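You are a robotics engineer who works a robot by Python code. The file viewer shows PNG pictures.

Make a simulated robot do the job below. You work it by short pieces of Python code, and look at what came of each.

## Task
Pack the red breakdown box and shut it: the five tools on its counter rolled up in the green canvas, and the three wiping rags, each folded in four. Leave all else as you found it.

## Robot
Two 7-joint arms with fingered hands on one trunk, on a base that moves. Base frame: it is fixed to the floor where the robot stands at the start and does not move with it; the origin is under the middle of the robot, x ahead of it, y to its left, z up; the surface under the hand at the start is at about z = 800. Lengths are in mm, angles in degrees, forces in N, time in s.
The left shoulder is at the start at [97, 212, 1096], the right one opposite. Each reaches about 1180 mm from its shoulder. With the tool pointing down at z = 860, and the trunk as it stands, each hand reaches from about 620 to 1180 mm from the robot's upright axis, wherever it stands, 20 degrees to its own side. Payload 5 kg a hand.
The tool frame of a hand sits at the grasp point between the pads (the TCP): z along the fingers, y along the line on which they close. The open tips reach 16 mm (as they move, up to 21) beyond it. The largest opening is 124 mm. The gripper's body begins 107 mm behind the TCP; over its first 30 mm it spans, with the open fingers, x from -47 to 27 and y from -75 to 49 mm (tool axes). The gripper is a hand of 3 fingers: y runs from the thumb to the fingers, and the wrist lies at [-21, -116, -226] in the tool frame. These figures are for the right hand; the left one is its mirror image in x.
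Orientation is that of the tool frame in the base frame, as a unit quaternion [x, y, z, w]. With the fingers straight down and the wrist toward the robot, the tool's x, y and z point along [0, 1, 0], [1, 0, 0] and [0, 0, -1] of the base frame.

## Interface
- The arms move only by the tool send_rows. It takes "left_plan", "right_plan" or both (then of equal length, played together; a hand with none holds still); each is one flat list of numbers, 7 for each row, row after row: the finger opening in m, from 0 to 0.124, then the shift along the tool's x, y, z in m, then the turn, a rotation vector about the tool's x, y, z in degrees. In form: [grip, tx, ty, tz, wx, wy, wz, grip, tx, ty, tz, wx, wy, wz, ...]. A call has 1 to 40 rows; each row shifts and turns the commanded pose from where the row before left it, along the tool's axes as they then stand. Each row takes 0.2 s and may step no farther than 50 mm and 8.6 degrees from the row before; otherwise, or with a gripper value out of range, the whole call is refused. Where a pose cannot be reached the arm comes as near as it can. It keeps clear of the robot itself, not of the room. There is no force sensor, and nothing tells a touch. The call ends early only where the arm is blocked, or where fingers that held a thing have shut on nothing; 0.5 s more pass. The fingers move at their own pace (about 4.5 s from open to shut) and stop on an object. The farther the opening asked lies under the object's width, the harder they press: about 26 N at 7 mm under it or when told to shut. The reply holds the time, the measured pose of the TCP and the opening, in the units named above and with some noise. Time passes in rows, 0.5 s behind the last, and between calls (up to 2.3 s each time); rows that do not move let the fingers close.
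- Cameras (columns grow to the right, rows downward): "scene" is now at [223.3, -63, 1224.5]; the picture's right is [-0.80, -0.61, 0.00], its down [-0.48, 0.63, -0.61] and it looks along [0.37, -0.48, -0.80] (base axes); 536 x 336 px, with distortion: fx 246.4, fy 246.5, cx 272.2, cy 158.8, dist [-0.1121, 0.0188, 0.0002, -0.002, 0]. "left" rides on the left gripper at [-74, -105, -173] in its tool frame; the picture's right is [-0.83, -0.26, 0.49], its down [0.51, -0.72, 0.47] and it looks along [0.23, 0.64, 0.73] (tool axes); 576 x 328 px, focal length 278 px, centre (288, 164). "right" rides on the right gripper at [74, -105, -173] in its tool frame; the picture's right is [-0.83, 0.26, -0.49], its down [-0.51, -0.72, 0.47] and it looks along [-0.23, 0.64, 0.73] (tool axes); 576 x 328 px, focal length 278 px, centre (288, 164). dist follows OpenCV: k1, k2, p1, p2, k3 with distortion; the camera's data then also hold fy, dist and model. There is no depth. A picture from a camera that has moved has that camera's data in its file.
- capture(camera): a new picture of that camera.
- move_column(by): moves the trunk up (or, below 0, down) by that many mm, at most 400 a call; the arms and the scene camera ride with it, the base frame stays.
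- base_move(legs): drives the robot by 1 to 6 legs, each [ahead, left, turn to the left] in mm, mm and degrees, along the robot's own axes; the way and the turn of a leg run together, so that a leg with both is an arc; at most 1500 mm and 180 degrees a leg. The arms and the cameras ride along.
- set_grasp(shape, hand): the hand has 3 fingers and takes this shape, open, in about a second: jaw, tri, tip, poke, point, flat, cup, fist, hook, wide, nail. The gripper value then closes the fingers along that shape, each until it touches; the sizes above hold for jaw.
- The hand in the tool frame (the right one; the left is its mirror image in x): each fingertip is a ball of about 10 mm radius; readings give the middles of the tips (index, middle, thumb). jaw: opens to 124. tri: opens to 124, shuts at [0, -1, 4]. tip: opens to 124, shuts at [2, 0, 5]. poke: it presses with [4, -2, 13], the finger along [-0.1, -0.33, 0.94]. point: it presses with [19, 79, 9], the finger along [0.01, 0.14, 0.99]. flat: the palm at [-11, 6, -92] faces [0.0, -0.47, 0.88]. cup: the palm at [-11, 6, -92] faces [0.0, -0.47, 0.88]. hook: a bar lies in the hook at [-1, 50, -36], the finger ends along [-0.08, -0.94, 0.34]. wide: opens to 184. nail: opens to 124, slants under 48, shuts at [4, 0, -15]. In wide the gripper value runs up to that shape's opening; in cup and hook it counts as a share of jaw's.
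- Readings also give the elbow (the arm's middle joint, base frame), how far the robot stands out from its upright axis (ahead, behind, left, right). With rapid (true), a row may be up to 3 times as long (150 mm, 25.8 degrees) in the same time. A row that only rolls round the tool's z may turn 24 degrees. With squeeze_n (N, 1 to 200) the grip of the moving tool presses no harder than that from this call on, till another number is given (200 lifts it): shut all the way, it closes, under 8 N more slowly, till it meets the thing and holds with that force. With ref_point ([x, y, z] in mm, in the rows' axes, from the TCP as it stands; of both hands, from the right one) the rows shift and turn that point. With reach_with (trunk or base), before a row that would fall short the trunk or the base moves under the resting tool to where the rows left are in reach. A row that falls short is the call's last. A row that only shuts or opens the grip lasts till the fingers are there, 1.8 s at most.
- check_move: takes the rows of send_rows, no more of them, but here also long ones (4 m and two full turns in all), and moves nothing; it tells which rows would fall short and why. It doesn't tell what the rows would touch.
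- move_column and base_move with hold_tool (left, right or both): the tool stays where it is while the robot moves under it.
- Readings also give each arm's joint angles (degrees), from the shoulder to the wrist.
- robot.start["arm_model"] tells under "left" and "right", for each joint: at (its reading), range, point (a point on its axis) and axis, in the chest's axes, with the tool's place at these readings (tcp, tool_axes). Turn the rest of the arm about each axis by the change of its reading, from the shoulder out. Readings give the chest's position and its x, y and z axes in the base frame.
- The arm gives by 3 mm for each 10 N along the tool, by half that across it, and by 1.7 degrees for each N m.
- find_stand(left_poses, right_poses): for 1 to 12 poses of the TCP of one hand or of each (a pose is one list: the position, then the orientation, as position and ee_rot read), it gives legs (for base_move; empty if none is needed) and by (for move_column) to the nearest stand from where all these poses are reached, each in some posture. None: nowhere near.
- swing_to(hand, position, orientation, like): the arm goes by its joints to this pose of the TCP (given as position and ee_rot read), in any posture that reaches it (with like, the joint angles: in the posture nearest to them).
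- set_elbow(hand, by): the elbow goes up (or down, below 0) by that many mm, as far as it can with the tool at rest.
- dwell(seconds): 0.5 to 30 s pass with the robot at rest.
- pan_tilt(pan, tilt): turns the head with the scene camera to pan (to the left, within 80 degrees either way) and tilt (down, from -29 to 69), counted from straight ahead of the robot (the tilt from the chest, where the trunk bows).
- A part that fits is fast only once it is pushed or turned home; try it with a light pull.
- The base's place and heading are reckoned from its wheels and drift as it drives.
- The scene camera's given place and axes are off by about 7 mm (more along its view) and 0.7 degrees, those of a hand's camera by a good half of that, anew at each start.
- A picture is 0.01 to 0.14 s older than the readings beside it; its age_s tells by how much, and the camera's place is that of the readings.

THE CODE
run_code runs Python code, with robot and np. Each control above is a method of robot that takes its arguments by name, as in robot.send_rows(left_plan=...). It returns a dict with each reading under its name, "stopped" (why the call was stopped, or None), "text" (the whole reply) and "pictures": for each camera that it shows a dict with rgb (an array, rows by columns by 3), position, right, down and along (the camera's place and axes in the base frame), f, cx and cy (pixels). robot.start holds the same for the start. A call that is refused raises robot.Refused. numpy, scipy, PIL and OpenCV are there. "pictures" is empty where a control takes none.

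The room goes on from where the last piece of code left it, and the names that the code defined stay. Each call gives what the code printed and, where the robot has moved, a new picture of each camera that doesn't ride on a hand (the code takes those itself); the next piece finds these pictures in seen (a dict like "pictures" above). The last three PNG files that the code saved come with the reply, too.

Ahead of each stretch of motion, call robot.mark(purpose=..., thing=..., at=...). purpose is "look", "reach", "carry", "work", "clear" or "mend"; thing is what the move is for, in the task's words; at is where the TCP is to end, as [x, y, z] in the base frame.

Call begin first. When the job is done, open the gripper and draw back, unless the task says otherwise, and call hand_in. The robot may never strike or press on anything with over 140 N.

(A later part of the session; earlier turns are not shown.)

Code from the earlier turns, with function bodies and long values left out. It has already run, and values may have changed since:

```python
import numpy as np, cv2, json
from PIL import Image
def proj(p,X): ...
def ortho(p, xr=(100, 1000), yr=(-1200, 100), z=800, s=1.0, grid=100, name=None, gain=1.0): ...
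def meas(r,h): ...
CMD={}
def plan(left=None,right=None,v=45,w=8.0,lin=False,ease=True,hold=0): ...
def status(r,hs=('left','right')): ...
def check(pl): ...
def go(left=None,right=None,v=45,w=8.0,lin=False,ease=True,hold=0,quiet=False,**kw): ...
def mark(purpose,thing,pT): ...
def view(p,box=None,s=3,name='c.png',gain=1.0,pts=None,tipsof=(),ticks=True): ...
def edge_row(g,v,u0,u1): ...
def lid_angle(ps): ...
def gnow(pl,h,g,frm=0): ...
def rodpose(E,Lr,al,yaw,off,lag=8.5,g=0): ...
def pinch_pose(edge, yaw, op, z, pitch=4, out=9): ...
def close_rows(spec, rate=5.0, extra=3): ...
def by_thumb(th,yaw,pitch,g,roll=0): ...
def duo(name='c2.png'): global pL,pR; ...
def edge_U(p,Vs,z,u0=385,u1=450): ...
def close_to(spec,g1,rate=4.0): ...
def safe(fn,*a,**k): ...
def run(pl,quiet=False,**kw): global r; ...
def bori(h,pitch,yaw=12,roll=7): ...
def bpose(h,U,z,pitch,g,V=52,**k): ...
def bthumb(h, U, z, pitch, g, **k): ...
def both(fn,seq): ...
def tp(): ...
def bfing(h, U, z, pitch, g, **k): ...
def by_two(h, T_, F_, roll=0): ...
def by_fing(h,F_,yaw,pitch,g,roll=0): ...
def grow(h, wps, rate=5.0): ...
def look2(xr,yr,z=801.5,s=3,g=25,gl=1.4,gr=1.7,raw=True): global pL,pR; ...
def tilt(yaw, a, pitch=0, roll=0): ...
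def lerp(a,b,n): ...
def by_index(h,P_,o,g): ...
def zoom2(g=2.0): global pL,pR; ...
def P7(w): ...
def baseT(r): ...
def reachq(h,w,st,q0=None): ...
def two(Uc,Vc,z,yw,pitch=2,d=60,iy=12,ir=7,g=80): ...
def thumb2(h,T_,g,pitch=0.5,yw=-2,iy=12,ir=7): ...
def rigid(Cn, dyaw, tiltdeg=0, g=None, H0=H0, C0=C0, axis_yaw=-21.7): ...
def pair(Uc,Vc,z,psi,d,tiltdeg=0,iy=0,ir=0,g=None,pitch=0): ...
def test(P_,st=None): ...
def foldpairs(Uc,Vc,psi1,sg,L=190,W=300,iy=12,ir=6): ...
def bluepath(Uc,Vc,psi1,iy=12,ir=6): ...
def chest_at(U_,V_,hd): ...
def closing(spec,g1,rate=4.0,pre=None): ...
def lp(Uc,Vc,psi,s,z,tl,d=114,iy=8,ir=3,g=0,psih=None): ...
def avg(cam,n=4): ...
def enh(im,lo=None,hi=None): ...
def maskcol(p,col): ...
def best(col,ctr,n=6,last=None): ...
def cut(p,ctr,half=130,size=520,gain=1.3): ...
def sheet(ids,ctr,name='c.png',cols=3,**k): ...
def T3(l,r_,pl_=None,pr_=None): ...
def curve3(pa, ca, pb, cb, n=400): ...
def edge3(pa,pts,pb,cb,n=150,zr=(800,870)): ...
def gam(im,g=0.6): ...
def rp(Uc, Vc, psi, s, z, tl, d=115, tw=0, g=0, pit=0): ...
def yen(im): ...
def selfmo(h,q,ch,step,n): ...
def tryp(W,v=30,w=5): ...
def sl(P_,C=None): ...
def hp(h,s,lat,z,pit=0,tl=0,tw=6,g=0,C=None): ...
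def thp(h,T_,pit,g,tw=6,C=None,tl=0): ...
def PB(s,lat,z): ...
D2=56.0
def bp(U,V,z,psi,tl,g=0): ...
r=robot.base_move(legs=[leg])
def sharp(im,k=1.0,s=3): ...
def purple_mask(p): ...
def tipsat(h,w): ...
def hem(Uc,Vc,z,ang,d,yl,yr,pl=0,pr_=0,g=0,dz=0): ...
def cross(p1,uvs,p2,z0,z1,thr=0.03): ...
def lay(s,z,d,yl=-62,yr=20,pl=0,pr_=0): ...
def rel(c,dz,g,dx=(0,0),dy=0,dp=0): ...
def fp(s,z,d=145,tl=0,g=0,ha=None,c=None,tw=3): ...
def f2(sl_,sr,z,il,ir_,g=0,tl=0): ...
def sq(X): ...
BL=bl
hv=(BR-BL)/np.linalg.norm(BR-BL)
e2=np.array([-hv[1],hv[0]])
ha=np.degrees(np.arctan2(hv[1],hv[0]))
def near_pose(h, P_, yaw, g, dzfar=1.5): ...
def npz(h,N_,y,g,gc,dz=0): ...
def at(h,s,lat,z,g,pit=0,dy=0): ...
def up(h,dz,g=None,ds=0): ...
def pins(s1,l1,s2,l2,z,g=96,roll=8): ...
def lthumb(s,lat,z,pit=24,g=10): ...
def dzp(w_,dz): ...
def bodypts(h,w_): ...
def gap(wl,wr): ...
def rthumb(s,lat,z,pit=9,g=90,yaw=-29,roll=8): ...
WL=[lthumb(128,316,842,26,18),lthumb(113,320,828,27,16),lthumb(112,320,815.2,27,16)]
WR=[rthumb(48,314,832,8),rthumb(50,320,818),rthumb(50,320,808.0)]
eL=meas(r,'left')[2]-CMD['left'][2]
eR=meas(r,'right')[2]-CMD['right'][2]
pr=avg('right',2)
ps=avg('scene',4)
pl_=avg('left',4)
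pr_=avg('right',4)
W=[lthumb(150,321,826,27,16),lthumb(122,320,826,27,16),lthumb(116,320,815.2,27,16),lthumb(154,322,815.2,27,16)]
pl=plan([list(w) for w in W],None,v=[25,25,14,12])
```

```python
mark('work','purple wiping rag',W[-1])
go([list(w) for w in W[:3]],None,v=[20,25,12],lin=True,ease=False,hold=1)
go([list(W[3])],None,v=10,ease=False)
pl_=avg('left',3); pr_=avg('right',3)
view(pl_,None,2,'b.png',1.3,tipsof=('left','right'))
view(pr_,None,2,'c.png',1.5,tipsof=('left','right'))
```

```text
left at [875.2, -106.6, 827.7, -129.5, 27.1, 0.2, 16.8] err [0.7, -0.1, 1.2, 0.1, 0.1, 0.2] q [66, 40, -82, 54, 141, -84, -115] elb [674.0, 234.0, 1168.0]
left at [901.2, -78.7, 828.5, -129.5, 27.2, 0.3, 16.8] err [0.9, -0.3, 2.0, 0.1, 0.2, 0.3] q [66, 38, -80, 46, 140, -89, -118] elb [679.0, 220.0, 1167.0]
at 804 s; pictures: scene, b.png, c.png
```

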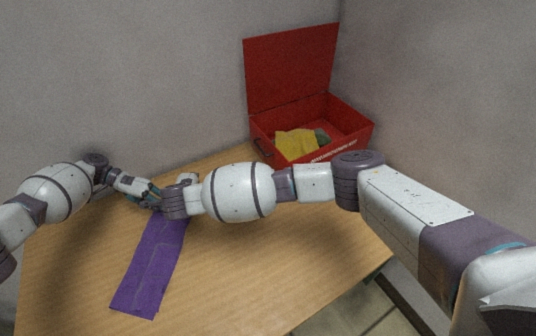

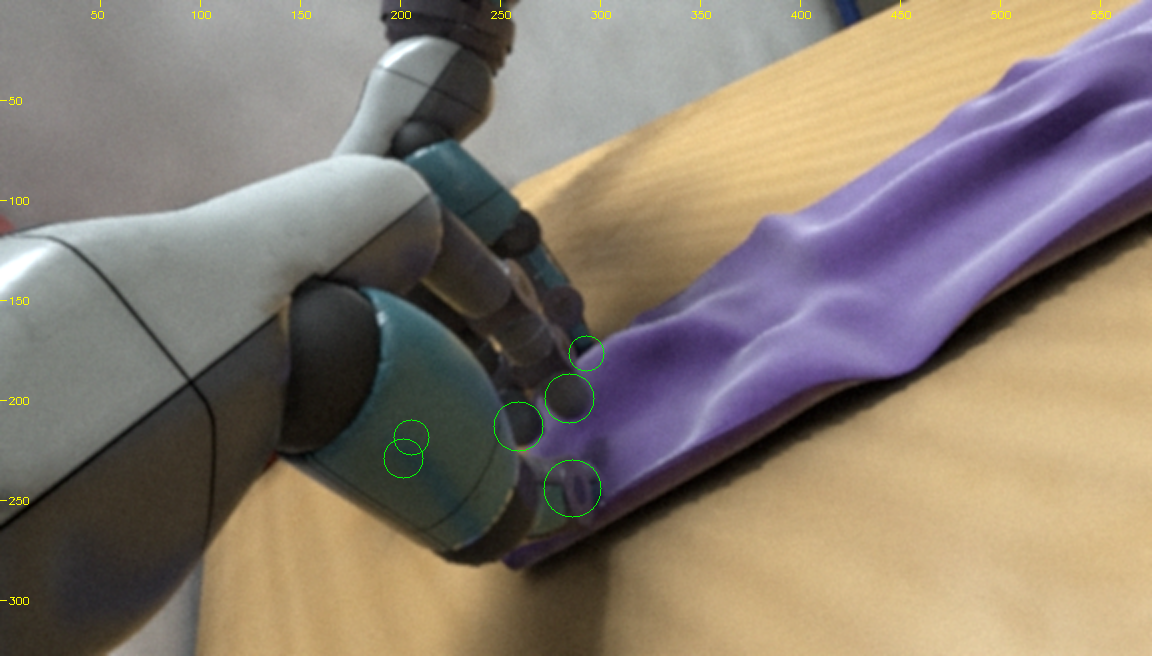

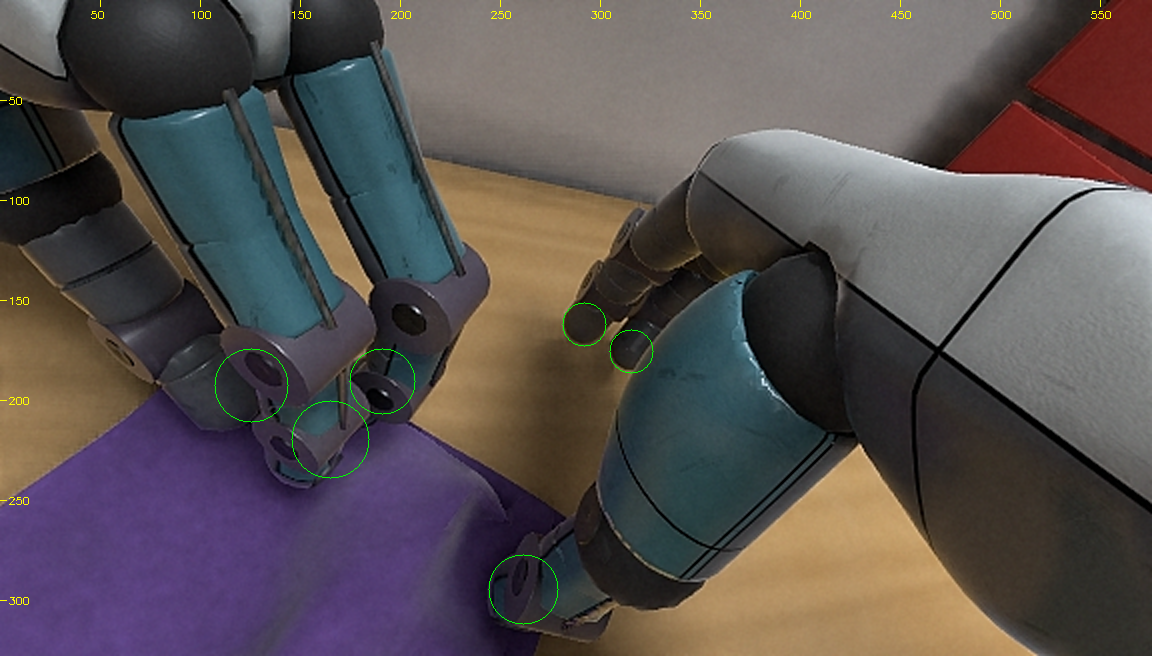

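```python
C2=BL+e2*95+hv*178
print(C2)
H=pair(C2[0],C2[1],890,ha,52,0,13,7.5,84,1.2)
print({h:np.round(H[h],1) for h in H})
L0=CMD['left'].copy(); R0=CMD['right'].copy()
WL=[list(dzp(L0,22)), [868,-30,890,-100,17,-3,50], H['left']]
WR=[list(dzp(R0,22)), [815,-135,880,-28,6,8,86], H['right']]
pl=plan(WL,WR,v=[20,40,40],w=8)
print([gap(a,b)[0] for a,b in zip(pl['left'],pl['right'])])
check(pl)
for d in (46,48,50):
    G=pair(C2[0],C2[1],813,ha,d,0,13,7.5,84,1.2); print(d,gap(G['left'],G['right']),gap([*G['left'][:6],0],[*G['right'][:6],0]))
    for h in G: print(h,[sq(t)+[round(t[2],1)] for t in tipsat(h,G[h])],[sq(t)+[round(t[2],1)] for t in tipsat(h,[*G[h][:6],0])])
```

```text
[760.51409624 -21.38248167]
{'left': array([793.7,  18.7, 894. , -52.8,   1.2,  -7.2,  84. ]), 'right': array([727.4, -61.4, 890. , -26.5,   1.2,   7.2,  84. ])}
[54, 55, 60, 66, 67, 64, 61, 53, 47, 42, 39, 20, 8]
check(13 rows): every row is in reach
left fingertips at the last pose, as now bent (base frame): [[744.0, -291.0, 891.0], [766.0, -284.0, 888.0], [741.0, -253.0, 891.0]]
right fingertips at the last pose, as now bent (base frame): [[699.0, -354.0, 887.0], [680.0, -370.0, 884.0], [619.0, -279.0, 885.0]]
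46 (-4, 15, 15) (-4, 15, 15)
left [[120, 226, np.float64(814.4)], [144, 232, np.float64(811.3)], [152, 128, np.float64(812.2)]] [[130, 185, np.float64(813.5)], [154, 191, np.float64(810.4)], [143, 169, np.float64(813.0)]]
right [[70, 226, np.float64(810.4)], [46, 232, np.float64(807.3)], [38, 128, np.float64(808.2)]] [[60, 185, np.float64(809.5)], [36, 191, np.float64(806.4)], [47, 169, np.float64(809.0)]]
48 (0, 15, 15) (0, 15, 15)
left [[122, 226, np.float64(814.4)], [146, 232, np.float64(811.3)], [154, 128, np.float64(812.2)]] [[132, 185, np.float64(813.5)], [156, 191, np.float64(810.4)], [145, 169, np.float64(813.0)]]
right [[68, 226, np.float64(810.4)], [44, 232, np.float64(807.3)], [36, 128, np.float64(808.2)]] [[58, 185, np.float64(809.5)], [34, 191, np.float64(806.4)], [45, 169, np.float64(809.0)]]
50 (4, 15, 15) (4, 15, 15)
left [[124, 226, np.float64(814.4)], [148, 232, np.float64(811.3)], [156, 128, np.float64(812.2)]] [[134, 185, np.float64(813.5)], [158, 191, np.float64(810.4)], [147, 169, np.float64(813.0)]]
right [[66, 226, np.float64(810.4)], [42, 232, np.float64(807.3)], [34, 128, np.float64(808.2)]] [[56, 185, np.float64(809.5)], [32, 191, np.float64(806.4)], [43, 169, np.float64(809.0)]]
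at 804 s; pictures: scene
```

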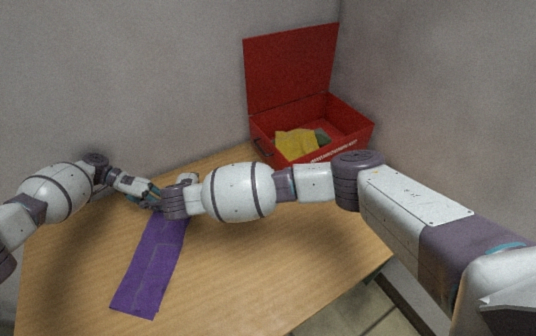

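```python
H=pair(C2[0],C2[1],880,ha,56,0,13,7.5,84,1.2)
WL=[list(dzp(L0,22)), [868,-30,886,-100,17,-3,50], H['left']]
WR=[list(dzp(R0,22)), [815,-135,876,-28,6,8,86], H['right']]
mark('reach','purple wiping rag',H['right'])
go(WL,WR,v=[20,40,40],w=8)
ps=avg('scene',4); pl_=avg('left',3); pr_=avg('right',3)
view(ps,(60,120,300,336),4,'a.png',1.3)
view(pl_,None,2,'b.png',1.3,tipsof=('left','right'))
view(pr_,None,2,'c.png',1.5,tipsof=('left','right'))
```

```text
left at [796.3, 21.3, 884.7, -52.7, 1.3, -7.2, 82.2] err [0.1, -0.4, 0.7, 0.1, 0.1, -0.0] q [79, 76, -104, 113, 73, -24, 9] elb [544.0, 468.0, 1318.0]
right at [724.1, -63.6, 879.4, -26.4, 1.1, 7.2, 82.8] err [-0.7, 0.9, -0.6, 0.1, -0.1, -0.0] q [65, 9, -95, 108, 18, -96, 108] elb [500.0, -487.0, 1111.0]
at 808 s; pictures: scene, a.png, b.png, c.png
```

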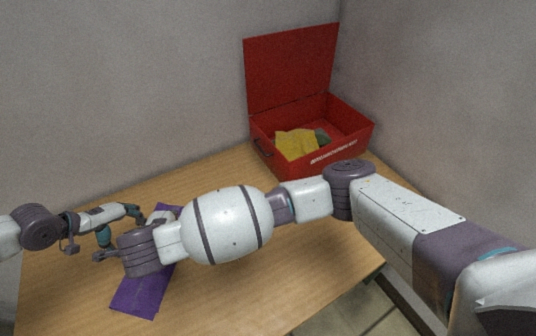

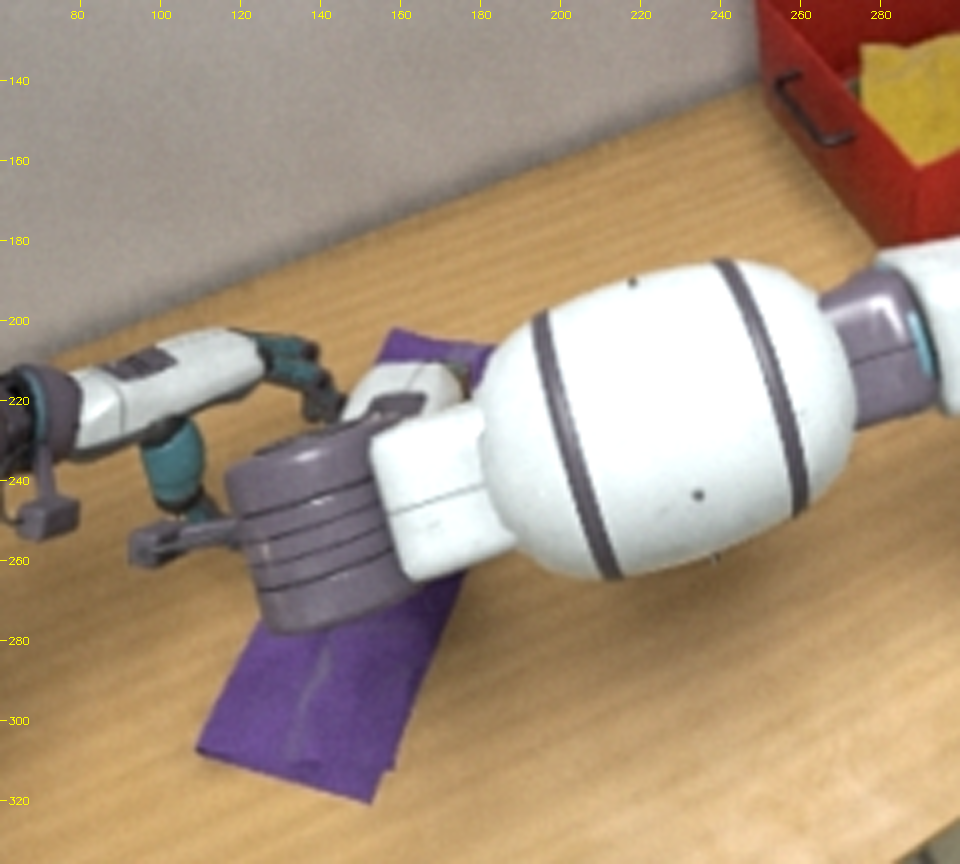

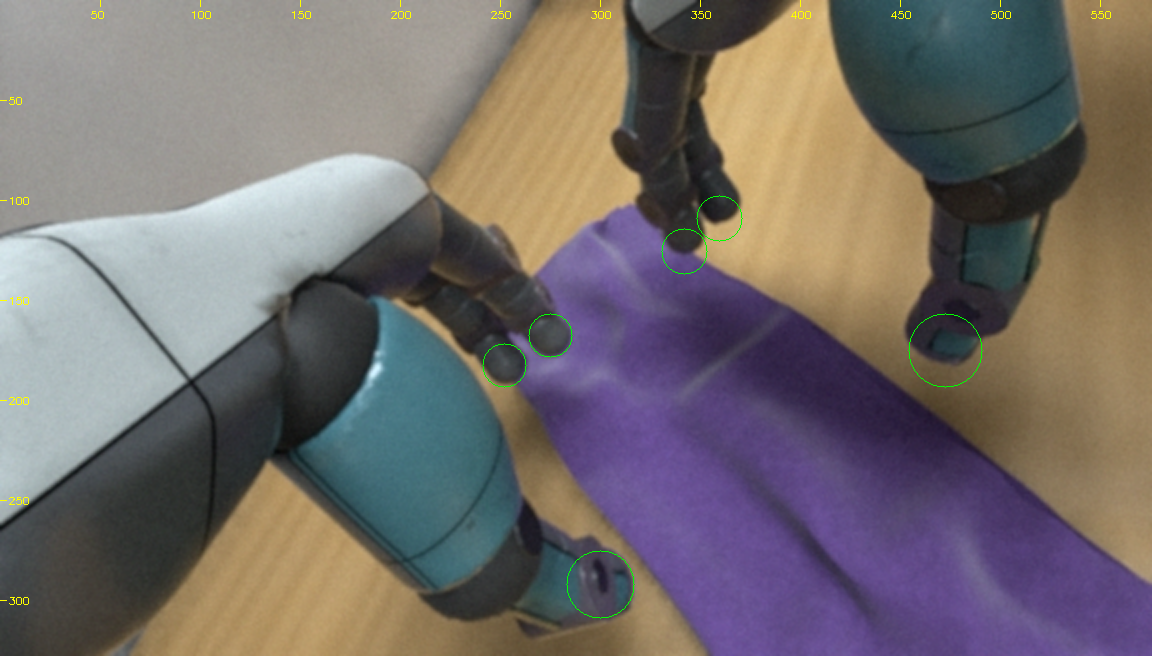

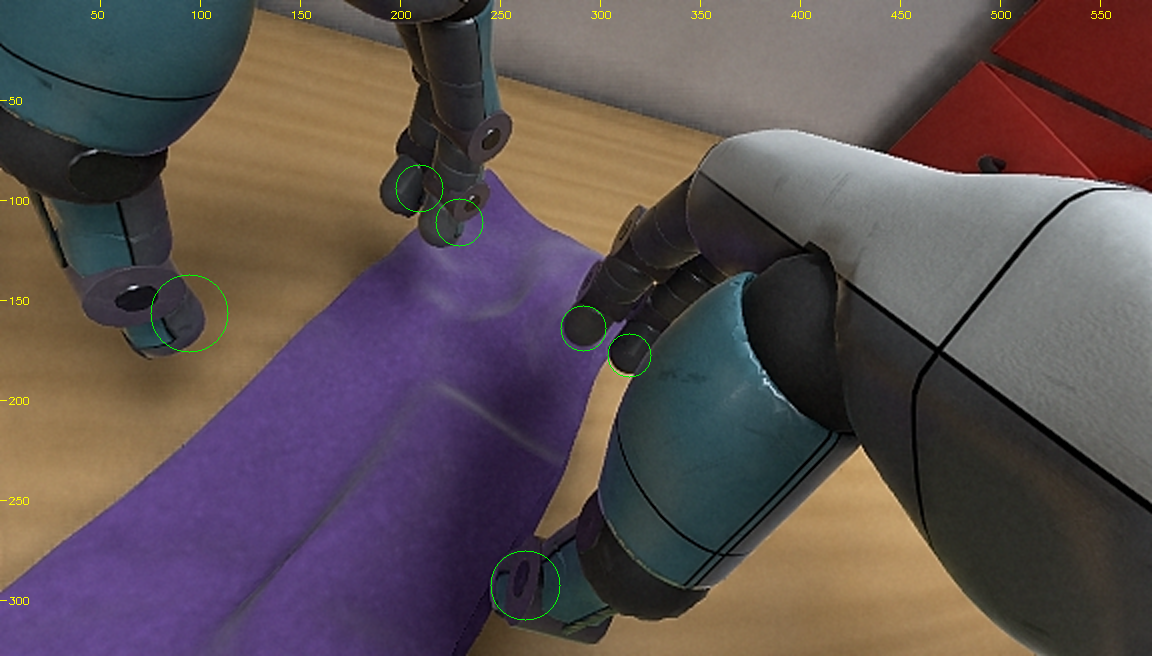

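```python
def sortho(p,z=804,s=2.0,sr=(-20,210),lr=(-30,390),gain=1.4):
    S_=np.arange(sr[1],sr[0],-1/s); L_=np.arange(lr[0],lr[1],1/s)
    SS,LL=np.meshgrid(S_,L_,indexing='ij')
    XY=BL[None,:]+SS.ravel()[:,None]*e2[None,:]+LL.ravel()[:,None]*hv[None,:]
    uv=proj(p,np.c_[XY,np.full(len(XY),z)]).astype(np.float32)
    im=cv2.remap(np.asarray(p['rgb']).astype(np.uint8),uv[:,0].reshape(SS.shape),uv[:,1].reshape(SS.shape),cv2.INTER_CUBIC)
    im=np.clip(im*gain,0,255).astype(np.uint8); ov=im.copy()
    for a in range(0,sr[1],50):
        y=int((sr[1]-a)*s); cv2.line(ov,(0,y),(im.shape[1],y),(255,255,255),1)
    for a in range(0,lr[1],50):
        x=int((a-lr[0])*s); cv2.line(ov,(x,0),(x,im.shape[0]),(255,255,255),1)
    im=cv2.addWeighted(im,0.7,ov,0.3,0)
    for a in range(0,sr[1],50): cv2.putText(im,str(a),(2,int((sr[1]-a)*s)-2),0,0.45,(0,255,255),1)
    for a in range(0,lr[1],50): cv2.putText(im,str(a),(int((a-lr[0])*s)+2,12),0,0.45,(0,255,255),1)
    return im
Image.fromarray(np.vstack([sortho(ps),sortho(pl_),sortho(pr_,gain=1.6)])).save('a.png')
print(D2)
```

```text
56.0
at 808 s; pictures: a.png
```

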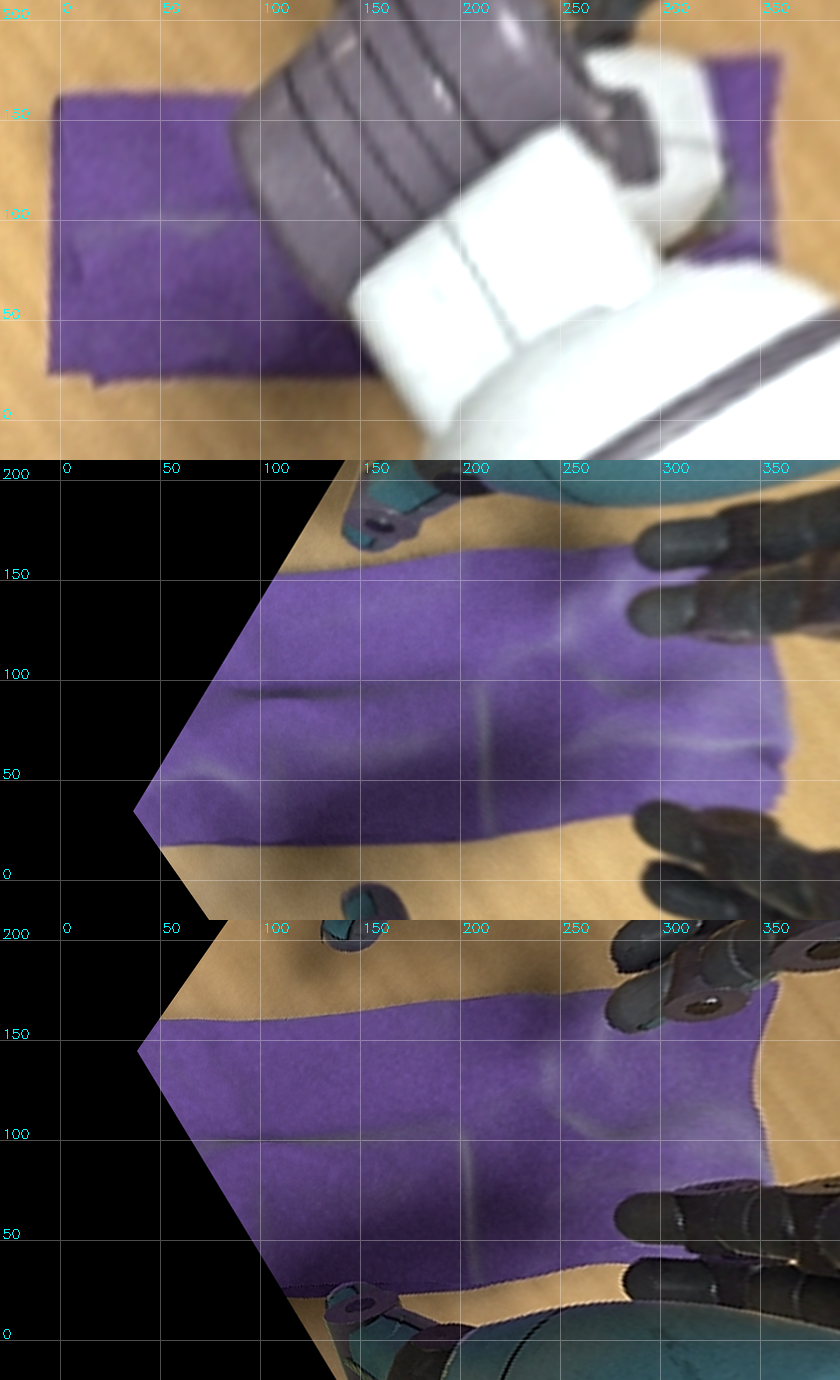

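```python
PS=ha+2.7
C2=BL+e2*93.5+hv*177
def pp(U,V,z,psi,tl=0,g=0,d=47.0): return pair(U,V,z,psi,d,tl,13,8.2,g,1.2)
G=pp(C2[0],C2[1],813.5,PS,0,84); G['left'][2]=819.3
print(gap(G['left'],G['right']))
for h in G: print(h,[sq(t)+[round(float(t[2]),1)] for t in tipsat(h,G[h])],[sq(t)+[round(float(t[2]),1)] for t in tipsat(h,[*G[h][:6],0])])
pl=plan([list(dzp(G['left'],14)),G['left']],[list(dzp(G['right'],14)),G['right']],v=[30,9],hold=1)
res=check(pl)
if 'every row' in res['text']:
    mark('reach','purple wiping rag',G['right'])
    run(pl)
    pl_=avg('left',3); pr_=avg('right',3)
    view(pl_,None,2,'b.png',1.3,tipsof=('left','right'))
    view(pr_,None,2,'c.png',1.5,tipsof=('left','right'))
```

```text
(3, 15, 15)
left [[122, 224, 816.8], [146, 228, 813.4], [149, 124, 814.5]] [[130, 183, 815.9], [154, 187, 812.5], [142, 165, 815.3]]
right [[69, 227, 811.0], [46, 233, 807.6], [33, 130, 808.7]] [[58, 186, 810.1], [35, 193, 806.7], [45, 170, 809.5]]
check(6 rows): every row is in reach
left fingertips at the last pose, as now bent (base frame): [[747.0, -323.0, 817.0], [770.0, -315.0, 814.0], [722.0, -223.0, 816.0]]
right fingertips at the last pose, as now bent (base frame): [[702.0, -350.0, 810.0], [685.0, -367.0, 807.0], [621.0, -281.0, 809.0]]
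left at [786.4, 15.2, 820.3, -49.9, 1.5, -7.9, 82.8] err [-0.6, -0.5, 1.0, 0.2, 0.3, 0.0] q [72, 73, -104, 110, 58, -18, 24] elb [559.0, 453.0, 1290.0]
right at [729.5, -58.7, 816.2, -23.4, 0.8, 7.8, 84.8] err [-1.1, 0.7, 2.7, 0.4, -0.4, -0.2] q [62, 9, -98, 102, 14, -88, 107] elb [486.0, -482.0, 1091.0]
at 810 s; pictures: scene, b.png, c.png
```

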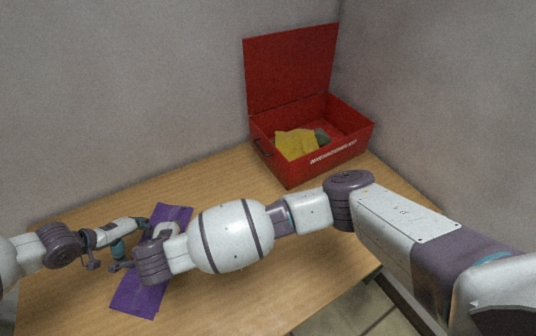

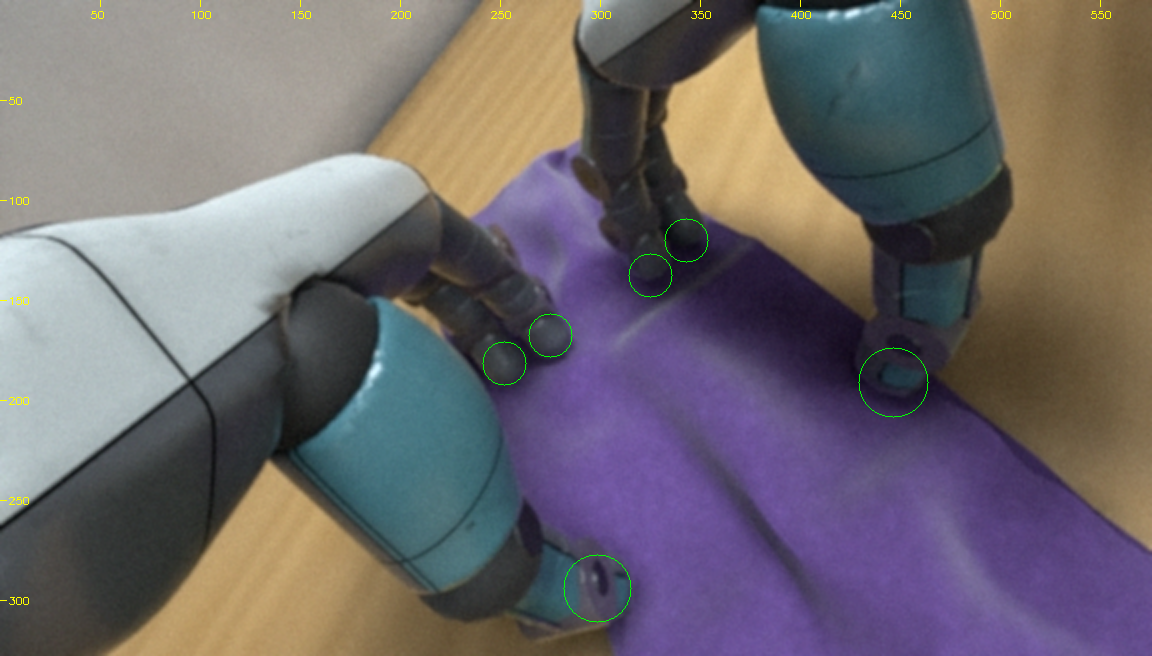

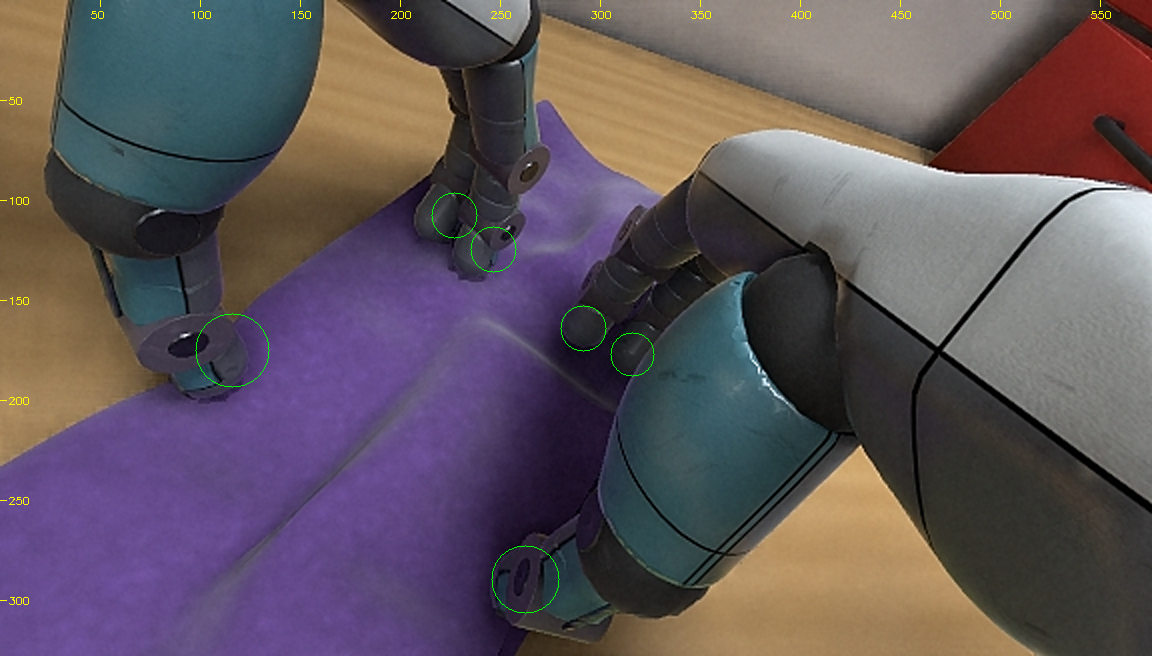

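```python
mark('work','purple wiping rag',G['right'])
Lz=CMD['left'].copy(); Lz[2]=817.0
go([list(Lz)],[list(CMD['right'])],v=5,ease=False)
```

```text
left at [787.1, 15.1, 819.6, -49.8, 1.4, -7.9, 83.8] err [0.0, -0.5, 2.6, 0.3, 0.2, 0.0] q [72, 73, -104, 110, 58, -18, 24] elb [559.0, 452.0, 1290.0]
right at [729.5, -58.7, 816.4, -23.2, 0.9, 7.7, 85.1] err [-1.1, 0.7, 2.9, 0.5, -0.3, -0.2] q [62, 9, -98, 102, 14, -88, 107] elb [486.0, -482.0, 1091.0]
at 810 s; pictures: scene
```

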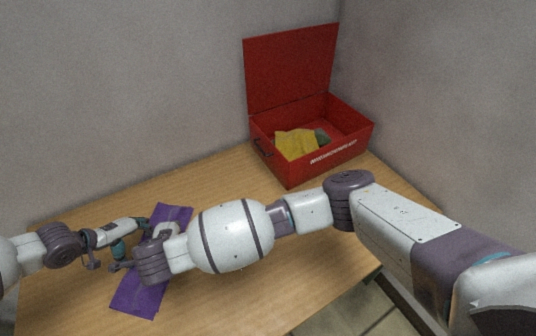

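```python
pl={h:np.repeat(np.r_[CMD[h][:6],0][None],14,0) for h in ('left','right')}
run(pl)
ps=avg('scene',4); pl_=avg('left',3); pr_=avg('right',3)
Image.fromarray(np.vstack([sortho(ps),sortho(pl_),sortho(pr_,gain=1.6)])).save('a.png')
view(pl_,None,2,'b.png',1.3,tipsof=('left','right'))
view(pr_,None,2,'c.png',1.5,tipsof=('left','right'))
```

```text
left at [785.8, 15.0, 819.1, -49.9, 1.3, -8.0, 0.0] err [-1.2, -0.7, 2.1, 0.2, 0.2, -0.1] q [73, 73, -105, 110, 59, -18, 23] elb [559.0, 451.0, 1290.0]
right at [730.1, -57.2, 817.8, -23.4, 1.1, 8.2, 0.0] err [-0.4, 2.3, 4.3, 0.4, -0.1, 0.3] q [62, 9, -98, 102, 14, -88, 107] elb [486.0, -482.0, 1091.0]
at 817 s; pictures: scene, a.png, b.png, c.png
```

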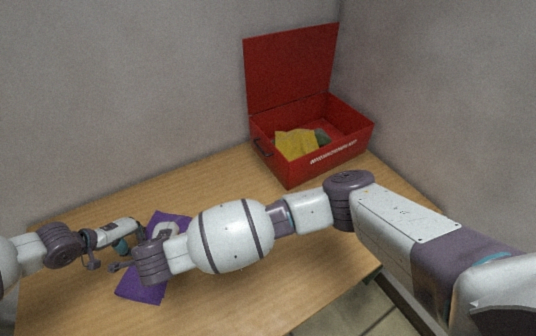

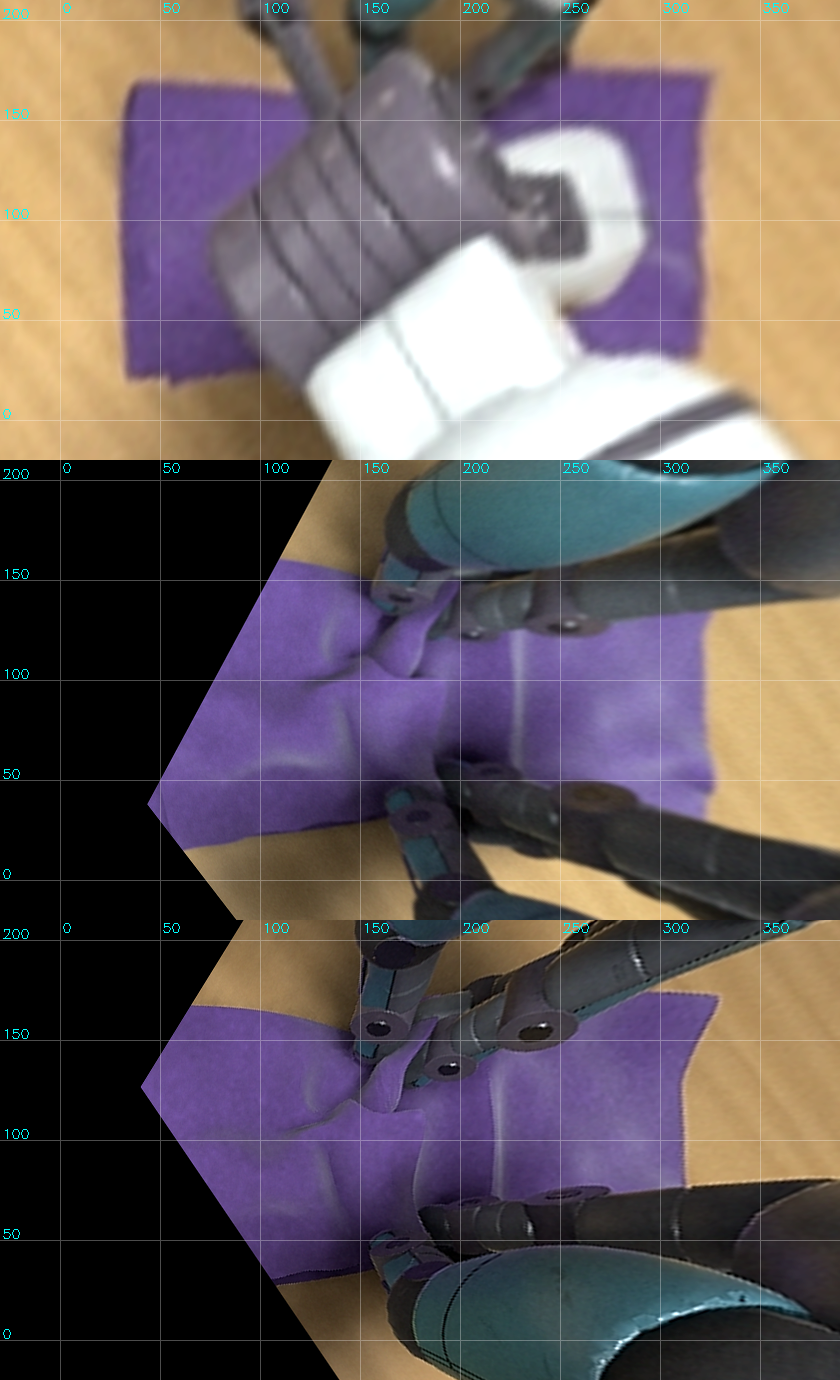

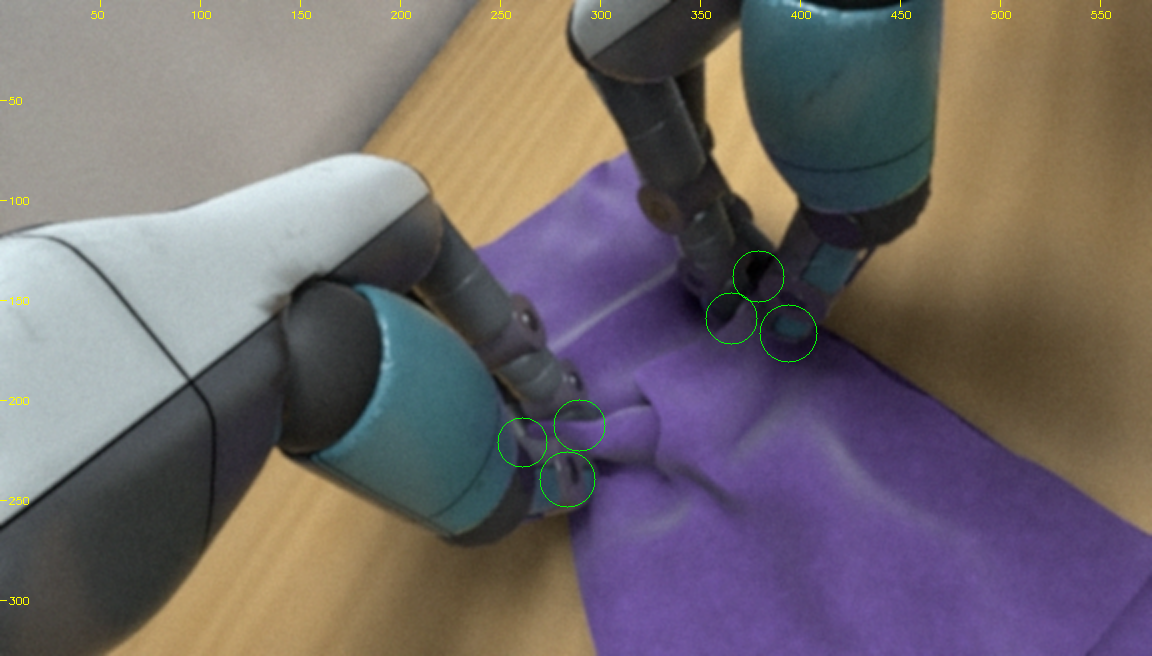

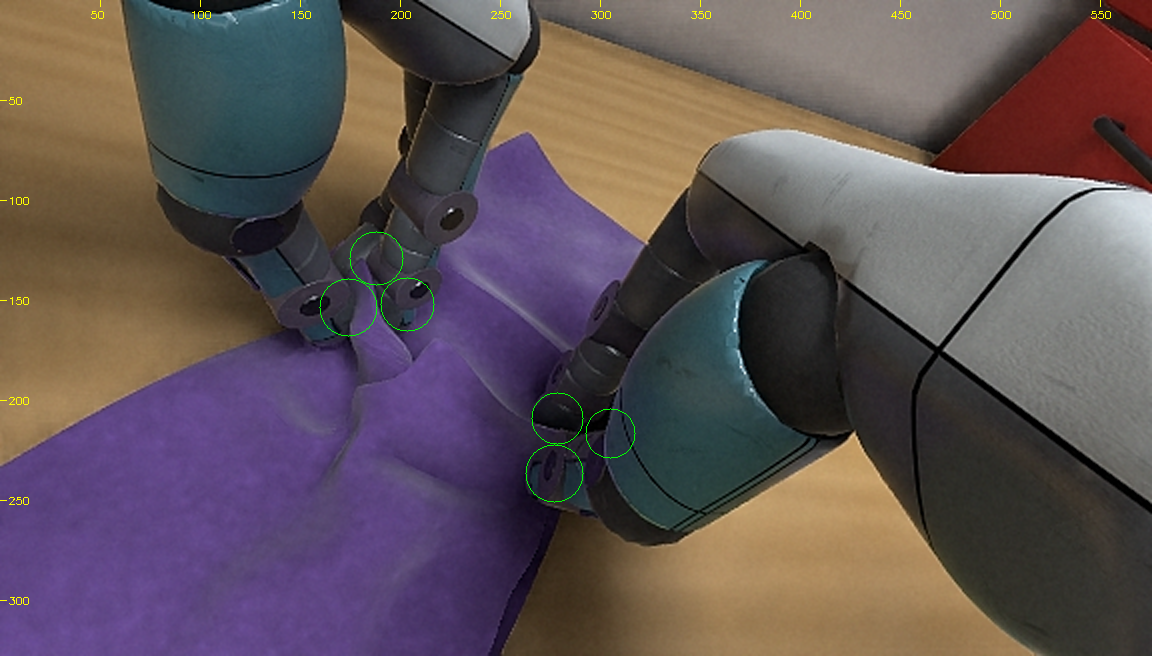

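```python
A=pp(C2[0],C2[1],835,PS,0,0); B=pp(C2[0],C2[1],900,PS,0,0)
mark('work','purple wiping rag',B['right'])
go([A['left'],B['left']],[A['right'],B['right']],v=[9,20])
ps=avg('scene',4); pl_=avg('left',3); pr_=avg('right',3)
view(ps,(40,140,280,336),4,'a.png',1.3)
view(pl_,None,2,'b.png',1.3,tipsof=())
view(pr_,None,2,'c.png',1.5,tipsof=())
```

```text
left at [786.5, 15.2, 904.3, -49.9, 1.3, -7.9, 0.0] err [-0.5, -0.4, 0.3, 0.2, 0.1, 0.0] q [80, 78, -103, 117, 67, -26, 18] elb [536.0, 474.0, 1323.0]
right at [730.0, -58.4, 899.5, -23.4, 1.0, 7.7, 0.0] err [-0.6, 1.1, -0.5, 0.4, -0.2, -0.3] q [67, 9, -94, 109, 19, -95, 106] elb [507.0, -491.0, 1123.0]
at 819 s; pictures: scene, a.png, b.png, c.png
```

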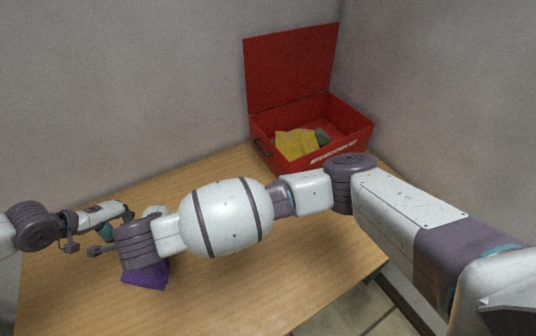

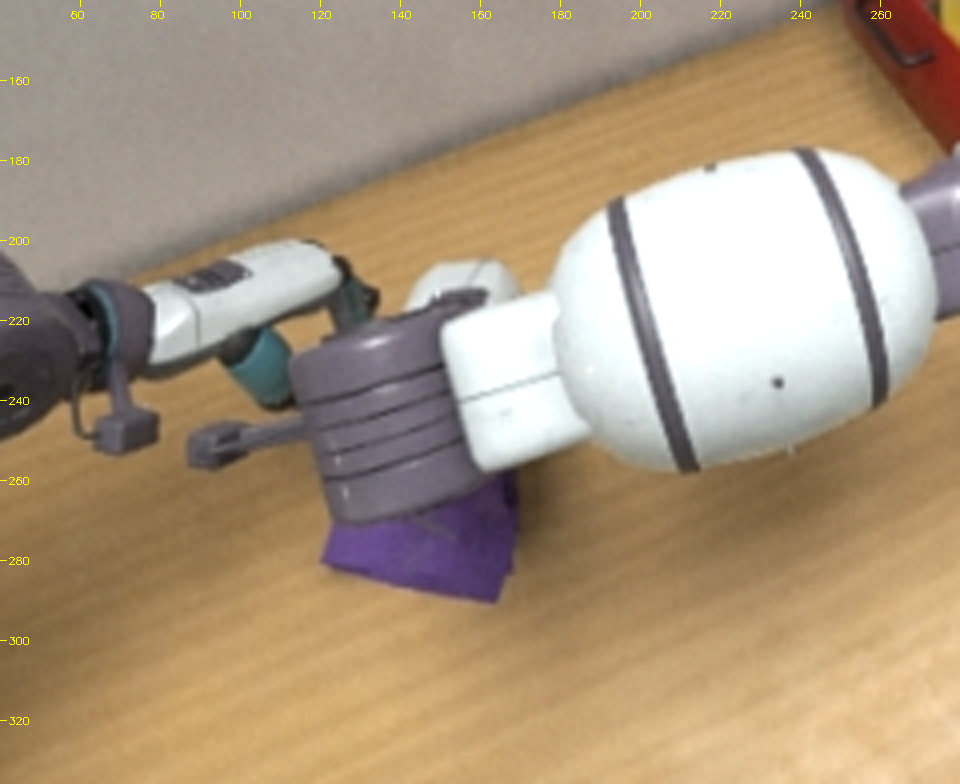

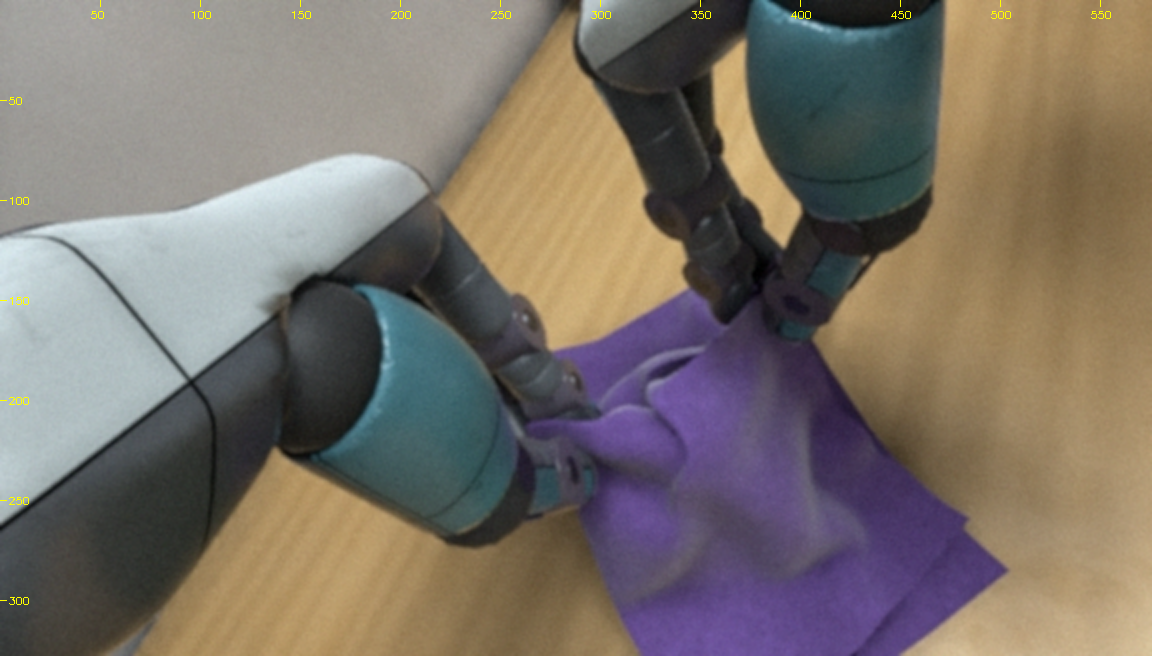

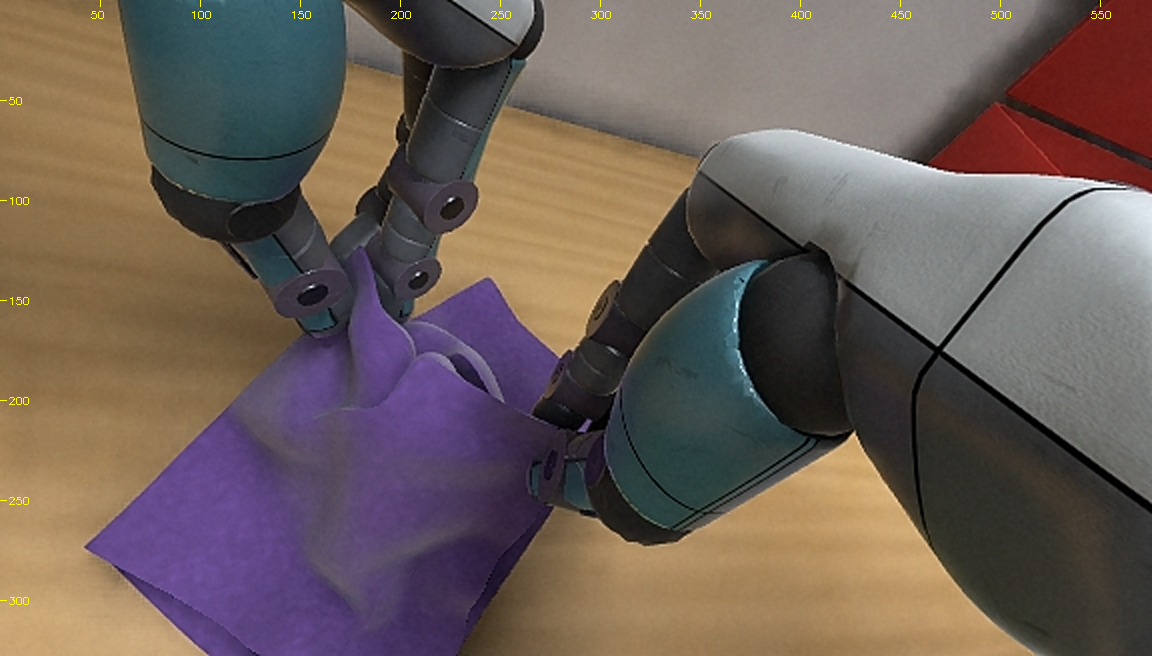

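```python
def pq(U,V,z,psi,tl,g=0,d=50.0): return pair(U,V,z,psi,d,tl,13,7.5,g,1.2)
PATH=[(765,-50,1020,-30,0),(800,-200,1112,-12,-2),(825,-380,1125,-4,-4),(820,-570,1125,-6,-5),(816,-640,1085,-8,-8),(816,-640,975,-8,-12),(850,-645,935,-8,-17),(900,-652,915,-8,-20),(940,-657,905,-8,-22)]
WL=[pq(*p)['left'] for p in PATH]; WR=[pq(*p)['right'] for p in PATH]
pl=plan(WL,WR); res=check(pl)
print(baseT(r))
ortho(ps,(720,1080),(-950,-470),z=865,s=2,grid=50,name='a.png',gain=1.4)
```

```text
check(25 rows): left hand would fall short: row 25 (row 25: the arm is stretched; short by 10.0 mm and 1.0 degrees; the last pose is in reach with the trunk moved by -150.0 mm; with reach_with the robot looks for a place from which the rows are in reach)
right hand would fall short: row 25 (row 25: the arm is stretched; short by 3.0 mm and 0.0 degrees; the last pose is in reach with the trunk moved by -100.0 mm; with reach_with the robot looks for a place from which the rows are in reach)
left fingertips at the last pose, as now bent (base frame): [[659.0, -920.0, 908.0], [678.0, -905.0, 904.0], [654.0, -901.0, 913.0]]
right fingertips at the last pose, as now bent (base frame): [[621.0, -990.0, 900.0], [617.0, -1012.0, 895.0], [599.0, -991.0, 907.0]]
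[ 195.91849918 -120.67556372  -18.6       ]
at 819 s; pictures: scene, a.png
```

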